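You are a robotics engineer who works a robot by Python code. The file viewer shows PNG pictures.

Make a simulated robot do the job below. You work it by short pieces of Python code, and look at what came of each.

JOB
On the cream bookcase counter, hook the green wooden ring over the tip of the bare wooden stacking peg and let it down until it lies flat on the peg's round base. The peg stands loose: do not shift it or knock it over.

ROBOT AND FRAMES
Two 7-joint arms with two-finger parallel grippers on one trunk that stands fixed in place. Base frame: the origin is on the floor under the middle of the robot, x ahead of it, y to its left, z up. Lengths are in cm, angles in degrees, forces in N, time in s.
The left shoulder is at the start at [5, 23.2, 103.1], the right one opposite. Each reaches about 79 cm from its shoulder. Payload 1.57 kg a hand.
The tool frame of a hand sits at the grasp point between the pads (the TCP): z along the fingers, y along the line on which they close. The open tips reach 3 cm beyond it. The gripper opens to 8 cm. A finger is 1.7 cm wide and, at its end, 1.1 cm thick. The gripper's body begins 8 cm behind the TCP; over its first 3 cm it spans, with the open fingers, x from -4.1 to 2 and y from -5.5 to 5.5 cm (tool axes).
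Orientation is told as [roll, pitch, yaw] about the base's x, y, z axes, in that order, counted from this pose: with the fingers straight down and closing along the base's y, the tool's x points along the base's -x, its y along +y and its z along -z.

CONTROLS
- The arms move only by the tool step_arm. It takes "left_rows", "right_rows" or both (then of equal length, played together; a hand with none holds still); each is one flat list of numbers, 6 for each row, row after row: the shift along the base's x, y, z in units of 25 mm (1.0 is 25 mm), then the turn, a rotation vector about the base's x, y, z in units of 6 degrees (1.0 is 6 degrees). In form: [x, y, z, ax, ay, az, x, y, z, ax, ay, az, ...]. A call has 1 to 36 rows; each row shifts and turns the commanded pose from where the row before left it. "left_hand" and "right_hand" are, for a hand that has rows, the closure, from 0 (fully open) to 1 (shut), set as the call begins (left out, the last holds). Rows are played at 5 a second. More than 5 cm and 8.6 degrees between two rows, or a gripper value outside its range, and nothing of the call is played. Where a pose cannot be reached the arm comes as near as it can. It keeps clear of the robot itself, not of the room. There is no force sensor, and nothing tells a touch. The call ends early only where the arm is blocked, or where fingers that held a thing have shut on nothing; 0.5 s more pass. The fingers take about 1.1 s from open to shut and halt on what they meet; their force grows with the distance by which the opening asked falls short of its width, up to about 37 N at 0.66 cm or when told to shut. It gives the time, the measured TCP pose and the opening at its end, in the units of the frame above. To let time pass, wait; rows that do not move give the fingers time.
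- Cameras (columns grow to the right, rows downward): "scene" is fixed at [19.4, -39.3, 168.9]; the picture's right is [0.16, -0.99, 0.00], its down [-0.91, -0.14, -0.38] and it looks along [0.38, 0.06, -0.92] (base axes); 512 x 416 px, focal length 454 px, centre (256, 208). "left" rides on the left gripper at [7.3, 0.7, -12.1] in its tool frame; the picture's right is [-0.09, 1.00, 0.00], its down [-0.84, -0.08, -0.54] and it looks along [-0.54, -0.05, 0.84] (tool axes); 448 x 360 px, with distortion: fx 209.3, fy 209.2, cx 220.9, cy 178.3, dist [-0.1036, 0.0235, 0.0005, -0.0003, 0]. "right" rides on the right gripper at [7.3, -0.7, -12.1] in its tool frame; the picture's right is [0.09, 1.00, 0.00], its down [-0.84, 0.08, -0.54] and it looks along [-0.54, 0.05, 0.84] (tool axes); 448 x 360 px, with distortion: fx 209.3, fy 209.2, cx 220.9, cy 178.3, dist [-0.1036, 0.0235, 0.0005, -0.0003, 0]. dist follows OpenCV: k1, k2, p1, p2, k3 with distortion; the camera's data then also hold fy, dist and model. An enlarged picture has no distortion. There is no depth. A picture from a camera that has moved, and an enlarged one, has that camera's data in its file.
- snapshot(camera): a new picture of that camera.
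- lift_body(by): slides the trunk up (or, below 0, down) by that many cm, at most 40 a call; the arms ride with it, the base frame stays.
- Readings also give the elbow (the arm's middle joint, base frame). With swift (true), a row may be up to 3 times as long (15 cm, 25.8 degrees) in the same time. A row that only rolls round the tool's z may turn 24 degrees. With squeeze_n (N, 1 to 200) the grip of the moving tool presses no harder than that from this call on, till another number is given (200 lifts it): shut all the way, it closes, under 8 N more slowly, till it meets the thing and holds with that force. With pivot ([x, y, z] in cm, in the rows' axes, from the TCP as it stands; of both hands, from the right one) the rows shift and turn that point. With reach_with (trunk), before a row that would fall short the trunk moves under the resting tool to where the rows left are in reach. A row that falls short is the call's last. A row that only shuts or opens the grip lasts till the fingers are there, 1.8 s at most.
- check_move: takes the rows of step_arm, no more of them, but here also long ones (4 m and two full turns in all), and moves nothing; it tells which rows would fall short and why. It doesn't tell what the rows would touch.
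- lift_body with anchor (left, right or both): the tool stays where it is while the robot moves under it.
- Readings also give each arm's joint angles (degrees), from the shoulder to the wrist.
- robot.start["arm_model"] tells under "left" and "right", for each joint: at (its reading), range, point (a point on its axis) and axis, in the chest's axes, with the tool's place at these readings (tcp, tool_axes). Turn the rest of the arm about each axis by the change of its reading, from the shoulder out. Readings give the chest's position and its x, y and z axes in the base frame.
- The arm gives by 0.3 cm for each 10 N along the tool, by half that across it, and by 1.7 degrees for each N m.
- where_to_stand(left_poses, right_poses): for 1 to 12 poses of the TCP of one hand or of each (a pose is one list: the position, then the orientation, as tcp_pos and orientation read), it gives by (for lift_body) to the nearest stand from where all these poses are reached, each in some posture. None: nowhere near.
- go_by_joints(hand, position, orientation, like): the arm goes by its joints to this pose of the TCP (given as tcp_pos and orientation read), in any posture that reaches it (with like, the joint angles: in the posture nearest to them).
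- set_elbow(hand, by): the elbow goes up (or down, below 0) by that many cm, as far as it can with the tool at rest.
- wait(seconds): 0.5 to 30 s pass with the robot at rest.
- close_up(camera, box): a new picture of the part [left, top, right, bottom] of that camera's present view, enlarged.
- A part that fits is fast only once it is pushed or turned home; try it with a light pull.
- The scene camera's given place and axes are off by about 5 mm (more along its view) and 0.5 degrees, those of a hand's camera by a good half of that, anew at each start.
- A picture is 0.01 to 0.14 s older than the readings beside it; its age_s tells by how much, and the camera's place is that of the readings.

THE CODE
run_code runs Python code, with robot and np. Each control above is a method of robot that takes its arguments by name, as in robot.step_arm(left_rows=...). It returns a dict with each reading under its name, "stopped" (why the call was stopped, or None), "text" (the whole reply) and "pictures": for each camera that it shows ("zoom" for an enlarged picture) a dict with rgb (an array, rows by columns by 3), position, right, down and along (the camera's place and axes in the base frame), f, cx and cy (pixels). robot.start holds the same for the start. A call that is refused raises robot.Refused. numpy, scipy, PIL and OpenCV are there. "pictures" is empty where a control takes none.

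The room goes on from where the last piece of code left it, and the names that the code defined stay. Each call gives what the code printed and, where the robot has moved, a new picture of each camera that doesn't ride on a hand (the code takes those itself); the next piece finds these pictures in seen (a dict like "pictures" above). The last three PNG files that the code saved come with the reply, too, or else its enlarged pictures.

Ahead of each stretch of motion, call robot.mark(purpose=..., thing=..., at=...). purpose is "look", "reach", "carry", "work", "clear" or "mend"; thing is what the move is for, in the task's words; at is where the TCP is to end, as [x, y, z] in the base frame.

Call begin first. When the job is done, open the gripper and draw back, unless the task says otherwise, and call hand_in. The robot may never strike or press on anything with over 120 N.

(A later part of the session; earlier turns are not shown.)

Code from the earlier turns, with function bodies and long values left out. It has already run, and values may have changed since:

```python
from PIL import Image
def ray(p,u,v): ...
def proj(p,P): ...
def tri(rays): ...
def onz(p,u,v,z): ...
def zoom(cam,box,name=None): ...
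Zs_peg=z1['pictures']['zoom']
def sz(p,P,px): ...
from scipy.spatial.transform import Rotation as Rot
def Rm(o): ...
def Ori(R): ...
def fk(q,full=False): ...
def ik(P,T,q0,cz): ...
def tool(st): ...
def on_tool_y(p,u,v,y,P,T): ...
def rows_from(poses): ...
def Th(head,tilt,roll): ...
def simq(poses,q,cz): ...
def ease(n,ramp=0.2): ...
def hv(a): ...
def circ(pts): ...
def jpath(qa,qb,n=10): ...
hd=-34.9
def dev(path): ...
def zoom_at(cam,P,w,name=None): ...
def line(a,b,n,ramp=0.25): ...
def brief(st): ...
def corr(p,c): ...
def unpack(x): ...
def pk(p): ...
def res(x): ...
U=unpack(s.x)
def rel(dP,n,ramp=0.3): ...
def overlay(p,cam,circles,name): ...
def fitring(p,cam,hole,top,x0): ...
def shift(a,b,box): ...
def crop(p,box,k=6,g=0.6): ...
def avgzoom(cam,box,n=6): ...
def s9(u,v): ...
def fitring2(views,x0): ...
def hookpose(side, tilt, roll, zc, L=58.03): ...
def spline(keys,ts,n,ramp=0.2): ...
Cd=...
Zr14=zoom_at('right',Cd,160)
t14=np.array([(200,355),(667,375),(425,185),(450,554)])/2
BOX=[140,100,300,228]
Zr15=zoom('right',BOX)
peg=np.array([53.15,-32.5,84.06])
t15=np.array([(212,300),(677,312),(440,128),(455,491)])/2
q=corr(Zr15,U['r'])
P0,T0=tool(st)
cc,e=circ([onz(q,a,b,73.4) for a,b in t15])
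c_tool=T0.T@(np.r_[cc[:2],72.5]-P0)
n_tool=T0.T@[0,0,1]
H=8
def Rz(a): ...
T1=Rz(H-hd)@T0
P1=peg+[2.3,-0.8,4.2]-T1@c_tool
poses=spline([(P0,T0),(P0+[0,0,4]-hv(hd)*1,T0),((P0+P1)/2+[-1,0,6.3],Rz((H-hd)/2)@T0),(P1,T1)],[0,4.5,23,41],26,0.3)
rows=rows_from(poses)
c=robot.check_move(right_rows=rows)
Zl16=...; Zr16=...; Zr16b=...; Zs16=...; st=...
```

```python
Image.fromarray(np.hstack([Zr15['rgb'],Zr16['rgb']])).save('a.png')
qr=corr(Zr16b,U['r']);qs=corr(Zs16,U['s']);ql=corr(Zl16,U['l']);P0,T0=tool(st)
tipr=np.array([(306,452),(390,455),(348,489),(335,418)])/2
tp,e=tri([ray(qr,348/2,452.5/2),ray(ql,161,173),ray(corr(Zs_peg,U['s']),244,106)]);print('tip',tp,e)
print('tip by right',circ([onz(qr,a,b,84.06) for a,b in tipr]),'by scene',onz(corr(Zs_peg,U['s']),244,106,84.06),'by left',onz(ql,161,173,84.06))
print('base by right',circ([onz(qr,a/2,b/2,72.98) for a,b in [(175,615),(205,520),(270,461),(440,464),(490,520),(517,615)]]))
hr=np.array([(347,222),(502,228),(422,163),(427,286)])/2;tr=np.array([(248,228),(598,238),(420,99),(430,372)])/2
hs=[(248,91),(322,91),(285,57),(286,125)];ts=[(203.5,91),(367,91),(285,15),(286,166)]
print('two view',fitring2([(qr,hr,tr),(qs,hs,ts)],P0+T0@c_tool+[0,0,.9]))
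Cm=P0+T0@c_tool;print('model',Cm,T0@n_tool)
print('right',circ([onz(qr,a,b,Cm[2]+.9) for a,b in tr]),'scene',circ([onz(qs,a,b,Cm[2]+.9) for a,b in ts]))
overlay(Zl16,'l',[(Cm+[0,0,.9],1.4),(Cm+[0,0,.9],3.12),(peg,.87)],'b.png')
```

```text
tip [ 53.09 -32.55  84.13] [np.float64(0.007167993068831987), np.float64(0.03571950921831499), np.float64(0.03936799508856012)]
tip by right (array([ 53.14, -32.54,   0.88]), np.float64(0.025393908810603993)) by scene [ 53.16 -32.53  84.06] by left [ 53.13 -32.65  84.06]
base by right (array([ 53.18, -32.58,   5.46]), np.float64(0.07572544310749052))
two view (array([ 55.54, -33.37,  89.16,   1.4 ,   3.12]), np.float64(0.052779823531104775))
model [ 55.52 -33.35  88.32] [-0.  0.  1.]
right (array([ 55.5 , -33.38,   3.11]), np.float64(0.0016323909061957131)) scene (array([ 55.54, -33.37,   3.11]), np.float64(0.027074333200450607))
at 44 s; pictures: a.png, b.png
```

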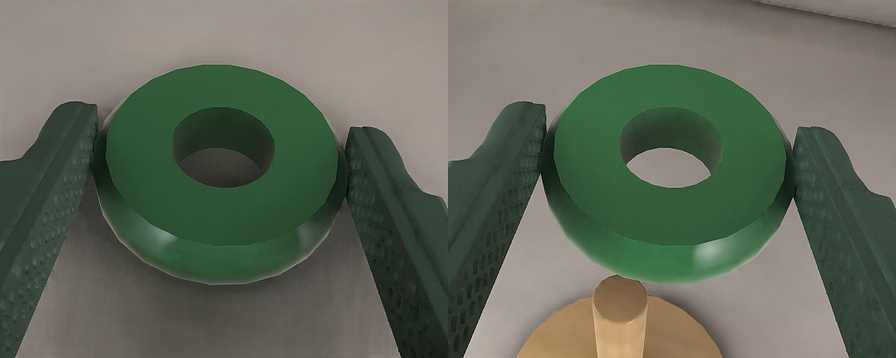

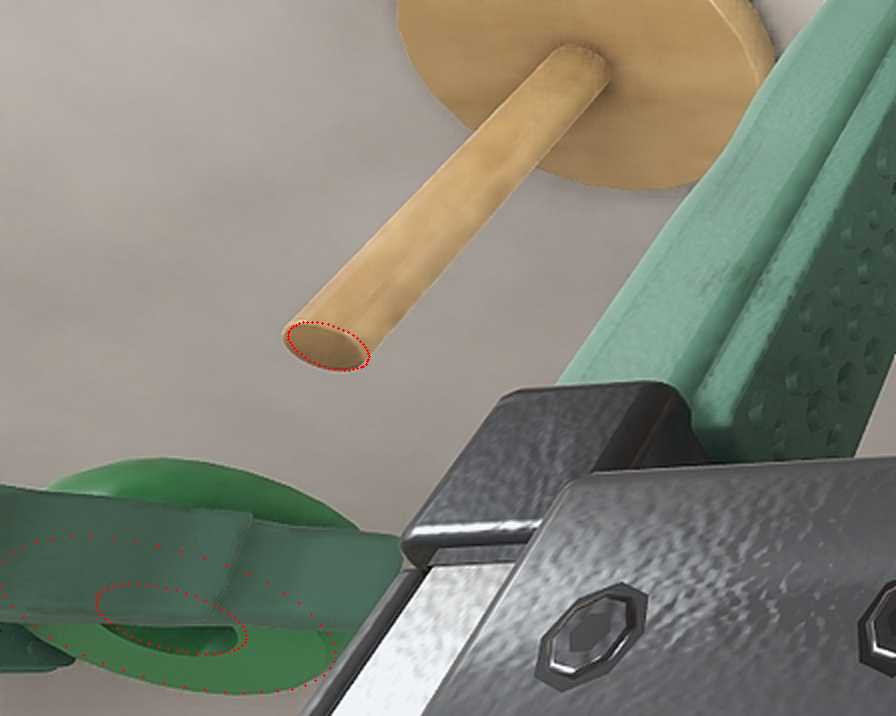

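```python
peg=np.array([53.13,-32.55,84.1])
d=np.r_[peg[:2]-[55.52,-33.37],85.4-88.3];I=np.eye(3)
poses=spline([(np.zeros(3),I),(d*[.75,.75,.25],I),(d*[1,1,.7],I),(d,I)],[0,2,3.3,4.3],8,0.4)
rows=rows_from(poses)
print(robot.check_move(right_rows=rows+rel([0,0,-11.6],12))['text'])
st=robot.step_arm(right_rows=rows);brief(st)
P0,T0=tool(st);Cm=P0+T0@c_tool;print(Cm,T0@n_tool)
Zr17=zoom('right',[120,100,330,268]);overlay(Zr17,'r',[(np.r_[Cm[:2],73],.9),(np.r_[Cm[:2],73],5.45),(np.r_[Cm[:2],84.1],.9)],'a.png')
Zs17=zoom_at('scene',peg,86);overlay(Zs17,'s',[(np.r_[peg[:2],Cm[2]+.9],1.4),(np.r_[peg[:2],Cm[2]+.9],3.12),(peg,.88)],'b.png')
```

```text
every row is in reach
{'t': 45.4, 'stopped': None, 'right_tcp_pos': [51.21, -32.75, 86.54], 'right_orientation': [-0.6, 64.7, -172.4], 'right_grip_width': 6.9, 'right_joint angles': [61.1, 73.4, -29.8, 119.9, 63.7, -67.0, -146.2], 'right_elbow': [14.0, -50.98, 79.93], 'chest position': [0.01, -0.05, 83.13]}
[ 53.07 -32.39  85.25] [0.01 0.01 1.  ]
at 45 s; pictures: scene, a.png, b.png
```

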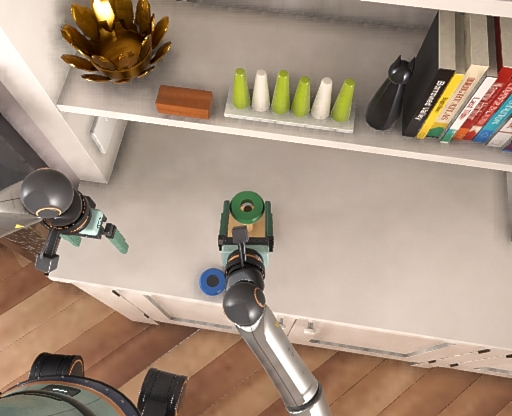

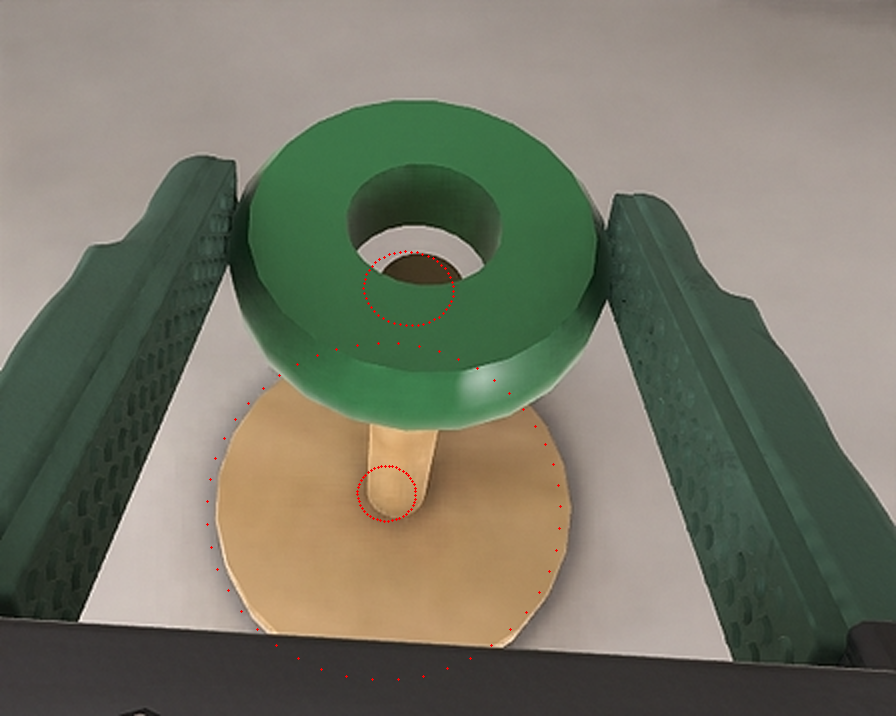

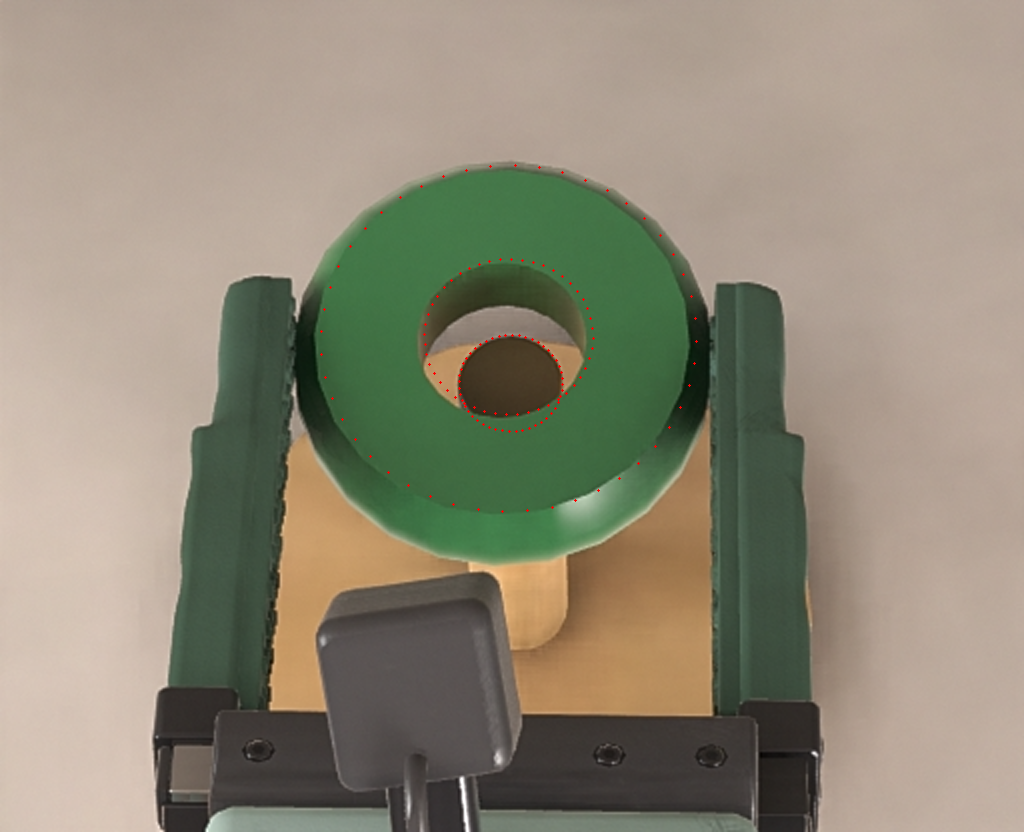

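```python
rows=rel([0,0,-10.4],17,0.25)
for i in (0,1): rows[6*i]+=0.03/2.5;rows[6*i+1]-=0.06/2.5
st=robot.step_arm(right_rows=rows);brief(st)
P0,T0=tool(st);Cm=P0+T0@c_tool;print(Cm,T0@n_tool)
Zr18=zoom('right',[100,60,350,260]);overlay(Zr18,'r',[(np.r_[peg[:2],73],5.45),(Cm+[0,0,.9],1.4)],'a.png')
Zs18=zoom('scene',[210,190,290,265]);overlay(Zs18,'s',[(np.r_[peg[:2],Cm[2]+.9],1.4),(np.r_[peg[:2],73],5.45),(peg,.88)],'b.png')
Zl18=zoom_at('left',[53,-32.6,77],130);overlay(Zl18,'l',[(np.r_[peg[:2],73],5.45),(peg,.88)],'c.png')
```

```text
{'t': 49.0, 'stopped': None, 'right_tcp_pos': [51.38, -32.98, 76.16], 'right_orientation': [-0.5, 64.9, -172.3], 'right_grip_width': 6.9, 'right_joint angles': [42.2, 82.1, -35.0, 125.1, 48.4, -46.4, -134.0], 'right_elbow': [9.79, -52.05, 80.32], 'chest position': [0.01, -0.05, 83.13]}
[ 53.24 -32.62  74.87] [0.   0.01 1.  ]
at 49 s; pictures: scene, a.png, b.png, c.png
```

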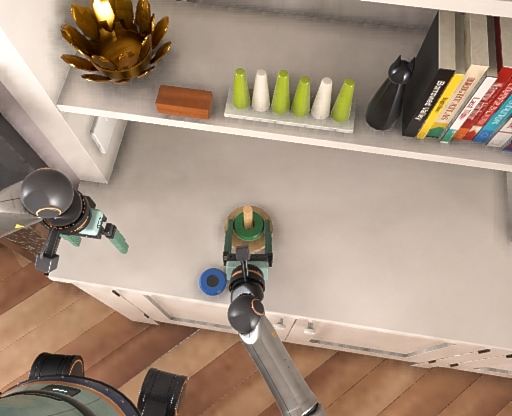

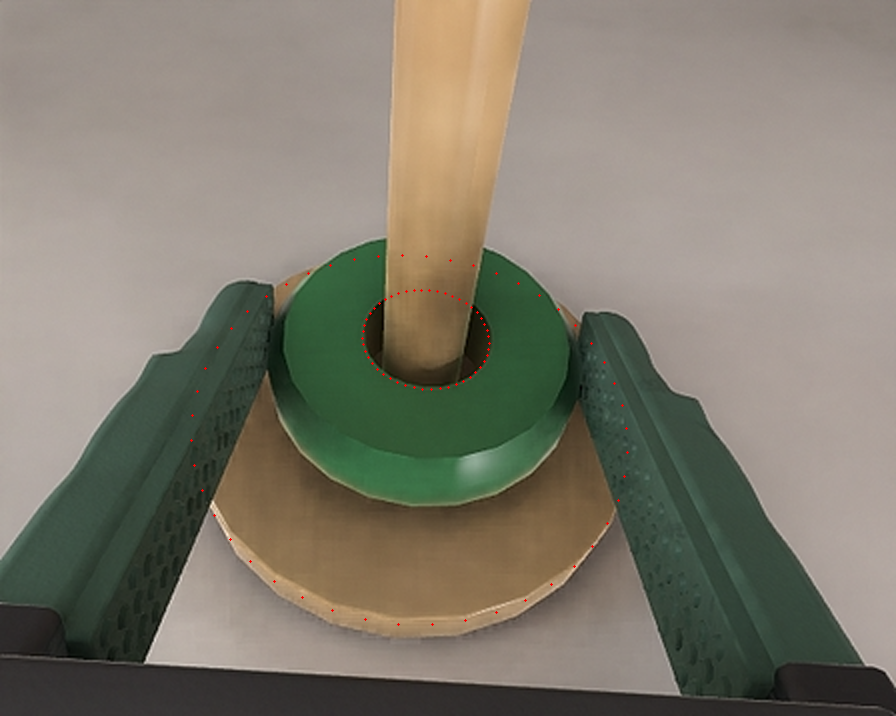

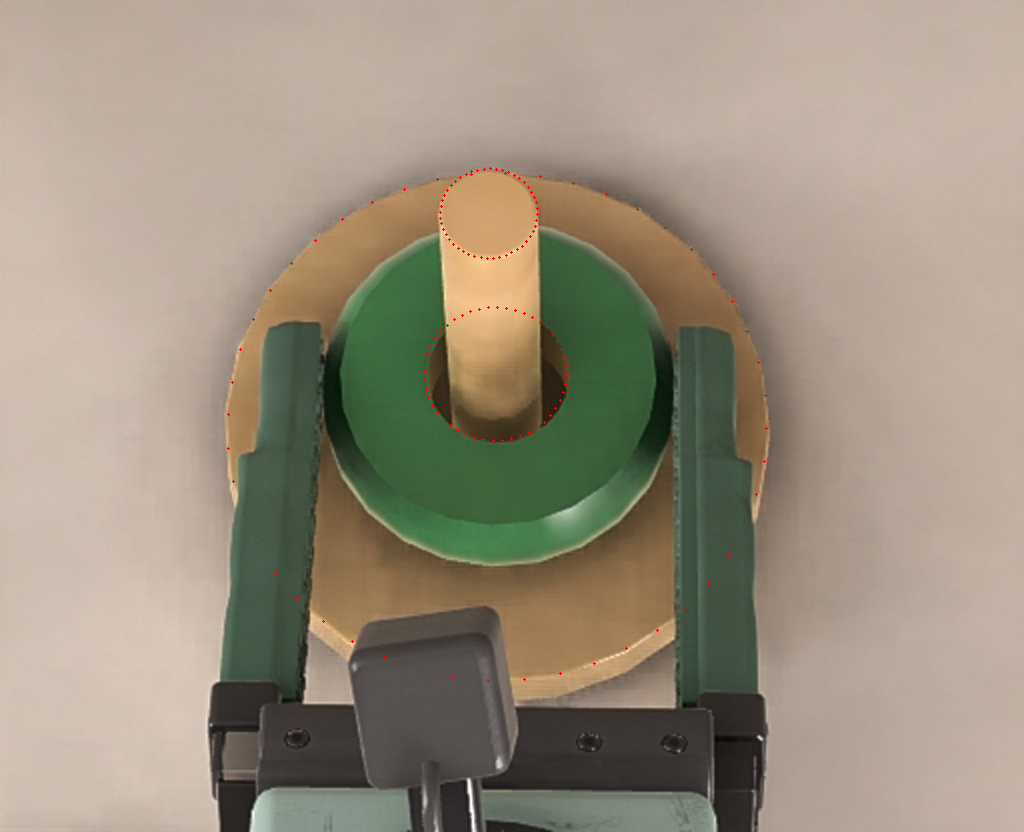

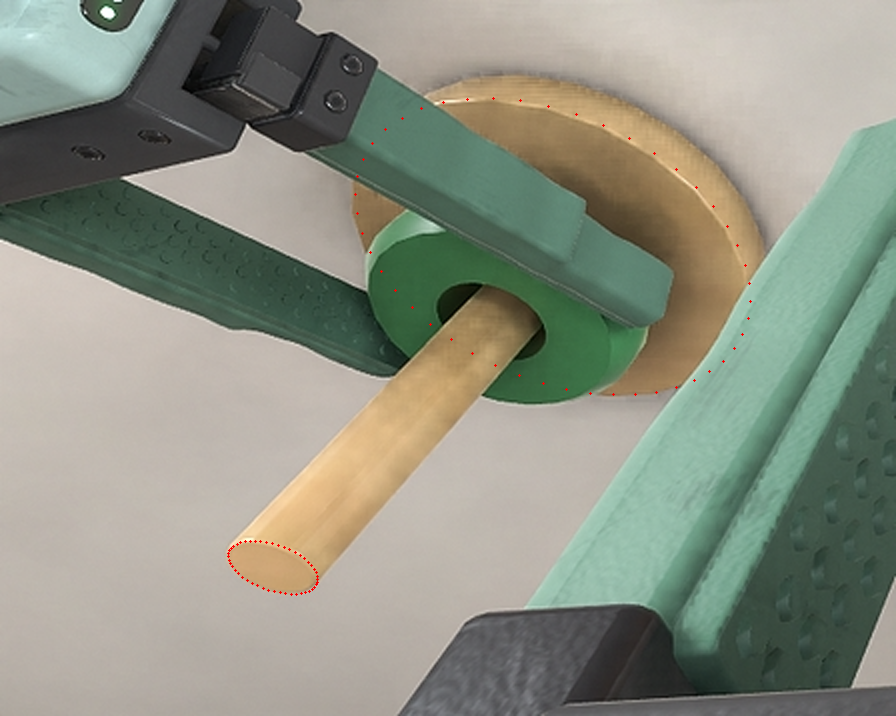

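```python
st=robot.step_arm(right_rows=rel([0,0,-1.1],5,0.5));brief(st)
P0,T0=tool(st);Cm=P0+T0@c_tool;print(Cm,T0@n_tool)
Zl19=zoom_at('left',[53,-32.6,74],75);overlay(Zl19,'l',[(np.r_[peg[:2],73],5.45)],'c.png')
Zr19=zoom('right',[100,60,350,260]);overlay(Zr19,'r',[(np.r_[peg[:2],73],5.45),(Cm+[0,0,.9],1.4)],'a.png')
Zs19=zoom('scene',[210,190,290,265])
```

```text
{'t': 50.4, 'stopped': None, 'right_tcp_pos': [51.32, -32.95, 75.22], 'right_orientation': [-0.7, 65.0, -172.4], 'right_grip_width': 6.9, 'right_joint angles': [40.6, 82.5, -35.7, 125.2, 45.9, -44.6, -132.2], 'right_elbow': [9.79, -52.43, 80.27], 'chest position': [0.01, -0.05, 83.14]}
[ 53.18 -32.58  73.94] [0. 0. 1.]
at 50 s; pictures: scene, c.png, a.png
```

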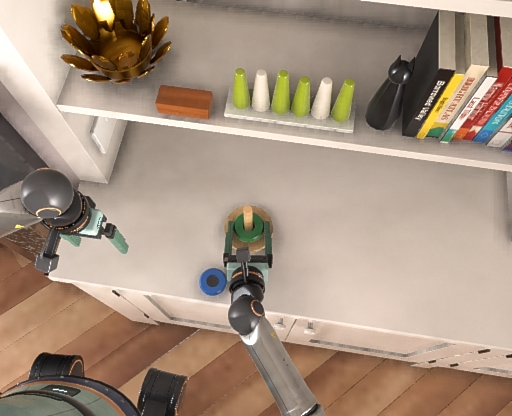

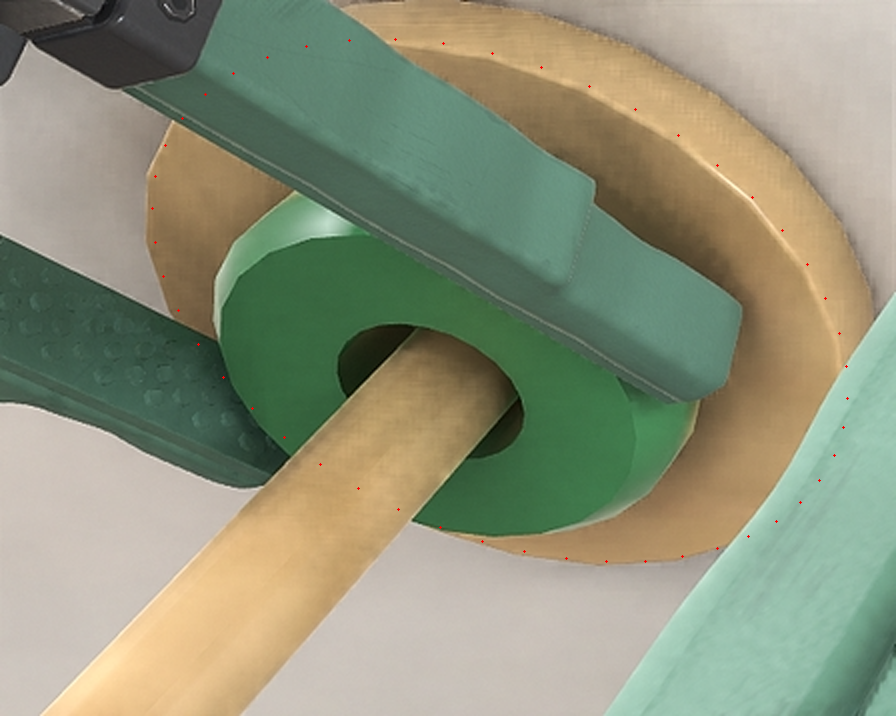

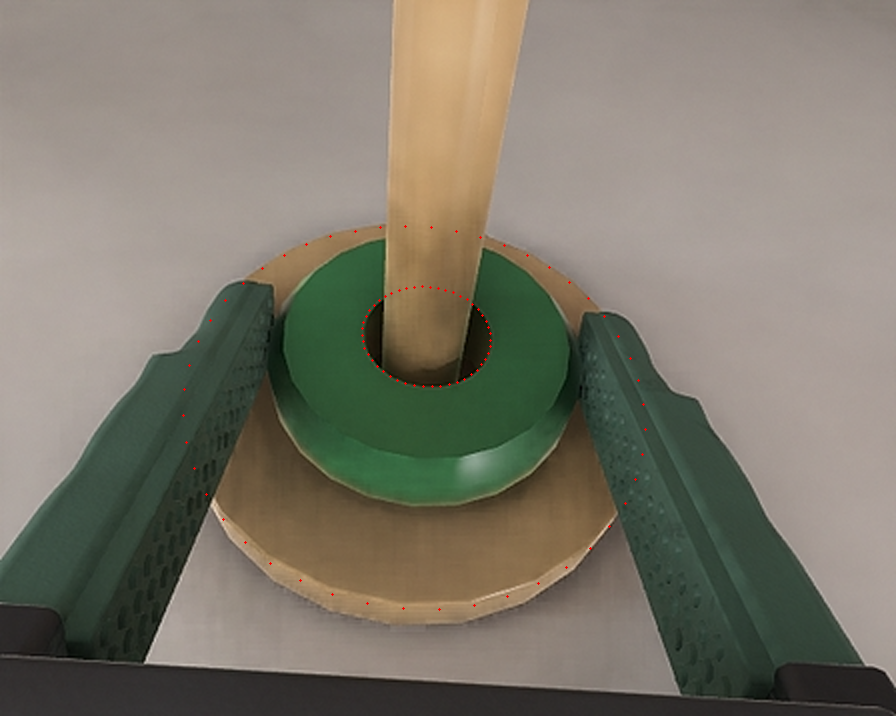

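```python
d=-hv(H)*8+[0,0,13]
rows=rel(d,13,0.4);c=robot.check_move(right_rows=rows);print(c['text'])
robot.mark(purpose='clear',thing='green wooden ring',at=[float(x) for x in P0+d])
st=robot.step_arm(right_rows=[0.]*6,right_hand=0);brief(st)
if 'every row' in c['text'] and st['right_grip_width']>7.8:
    st=robot.step_arm(right_rows=rows);brief(st)
Zs20=zoom('scene',[210,190,290,265])
Image.fromarray(np.hstack([Zs_peg['rgb'],Zs20['rgb']])).save('a.png')
Zl20=zoom_at('left',[53,-32.6,77],130);overlay(Zl20,'l',[(np.r_[peg[:2],73],5.45),(np.r_[peg[:2],74.8],3.12),(peg,.88)],'b.png')
Zr20=zoom_at('right',[53,-32.6,78],180,'c.png')
print(shift(Zs_peg['rgb'],Zs20['rgb'],(100,150,150,290)),shift(Zs_peg['rgb'],Zs20['rgb'],(280,295,370,350)))
```

```text
every row is in reach
{'t': 50.9, 'stopped': None, 'right_tcp_pos': [51.29, -33.09, 74.96], 'right_orientation': [-0.7, 65.0, -172.4], 'right_grip_width': 8.0, 'right_joint angles': [40.4, 82.5, -35.8, 125.2, 45.7, -44.4, -132.0], 'right_elbow': [9.79, -52.43, 80.27], 'chest position': [0.01, -0.05, 83.13]}
{'t': 53.7, 'stopped': None, 'right_tcp_pos': [43.44, -34.23, 88.27], 'right_orientation': [-0.7, 65.0, -172.4], 'right_grip_width': 8.0, 'right_joint angles': [52.3, 100.3, -22.0, 131.1, 80.3, -52.4, -142.0], 'right_elbow': [2.41, -52.14, 87.56], 'chest position': [0.0, -0.05, 83.13]}
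Traceback (most recent call last):
  File "code40", line 11, in <module>
    print(shift(Zs_peg['rgb'],Zs20['rgb'],(100,150,150,290)),shift(Zs_peg['rgb'],Zs20['rgb'],(280,295,370,350)))
          ~~~~~^^^^^^^^^^^^^^^^^^^^^^^^^^^^^^^^^^^^^^^^^^^^^
  File "code21", line 4, in shift
    cc,W=cv2.findTransformECC(A_,B_,np.eye(2,3,dtype=np.float32),cv2.MOTION_TRANSLATION,(3,200,1e-8),None,5)
         ~~~~~~~~~~~~~~~~~~~~^^^^^^^^^^^^^^^^^^^^^^^^^^^^^^^^^^^^^^^^^^^^^^^^^^^^^^^^^^^^^^^^^^^^^^^^^^^^^^^
cv2.error: OpenCV(4.12.0) /io/opencv/modules/video/src/ecc.cpp:574: error: (-7:Iterations do not converge) NaN encountered. in function 'findTransformECC'
at 54 s; pictures: scene, a.png, b.png, c.png
```

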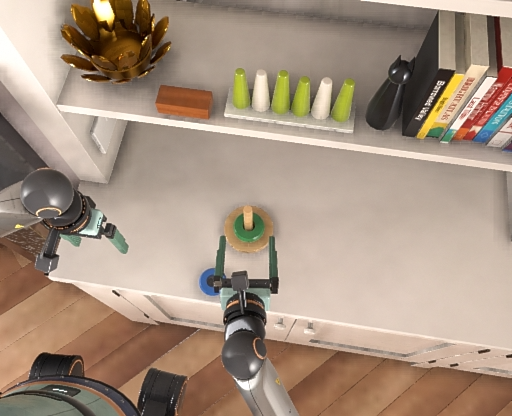

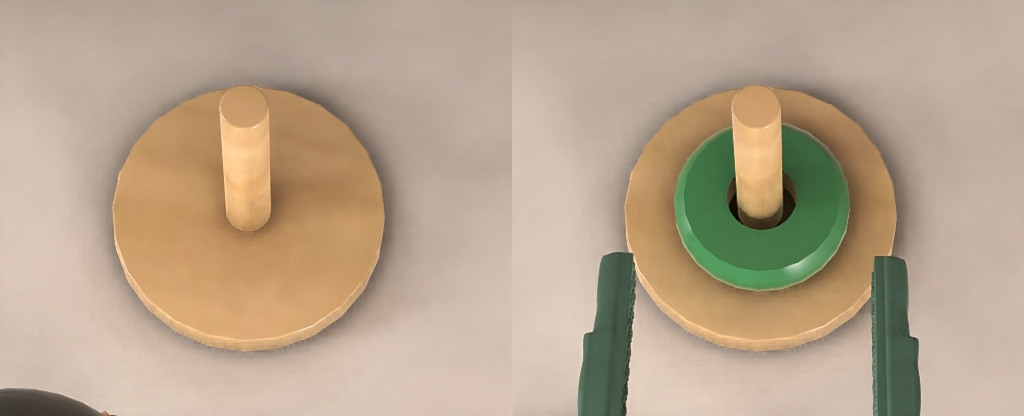

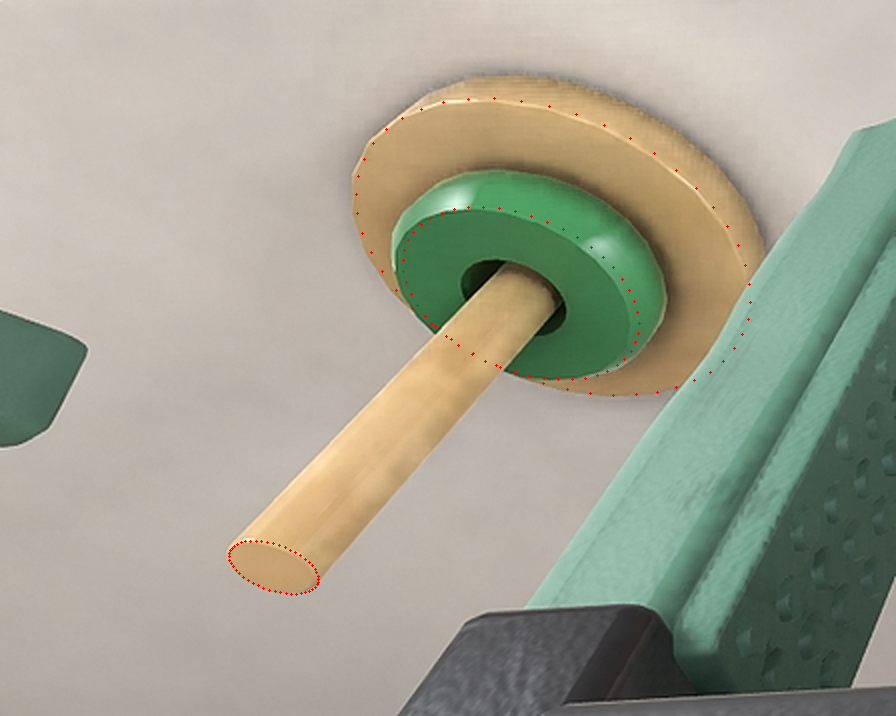

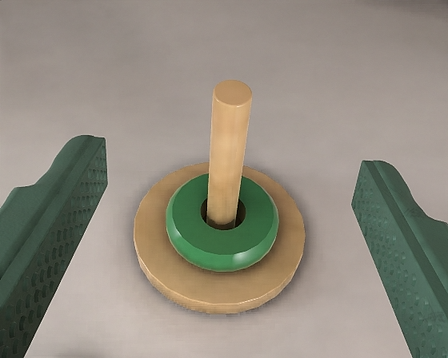

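Request:
hand_in()

```text
Handed in.
```

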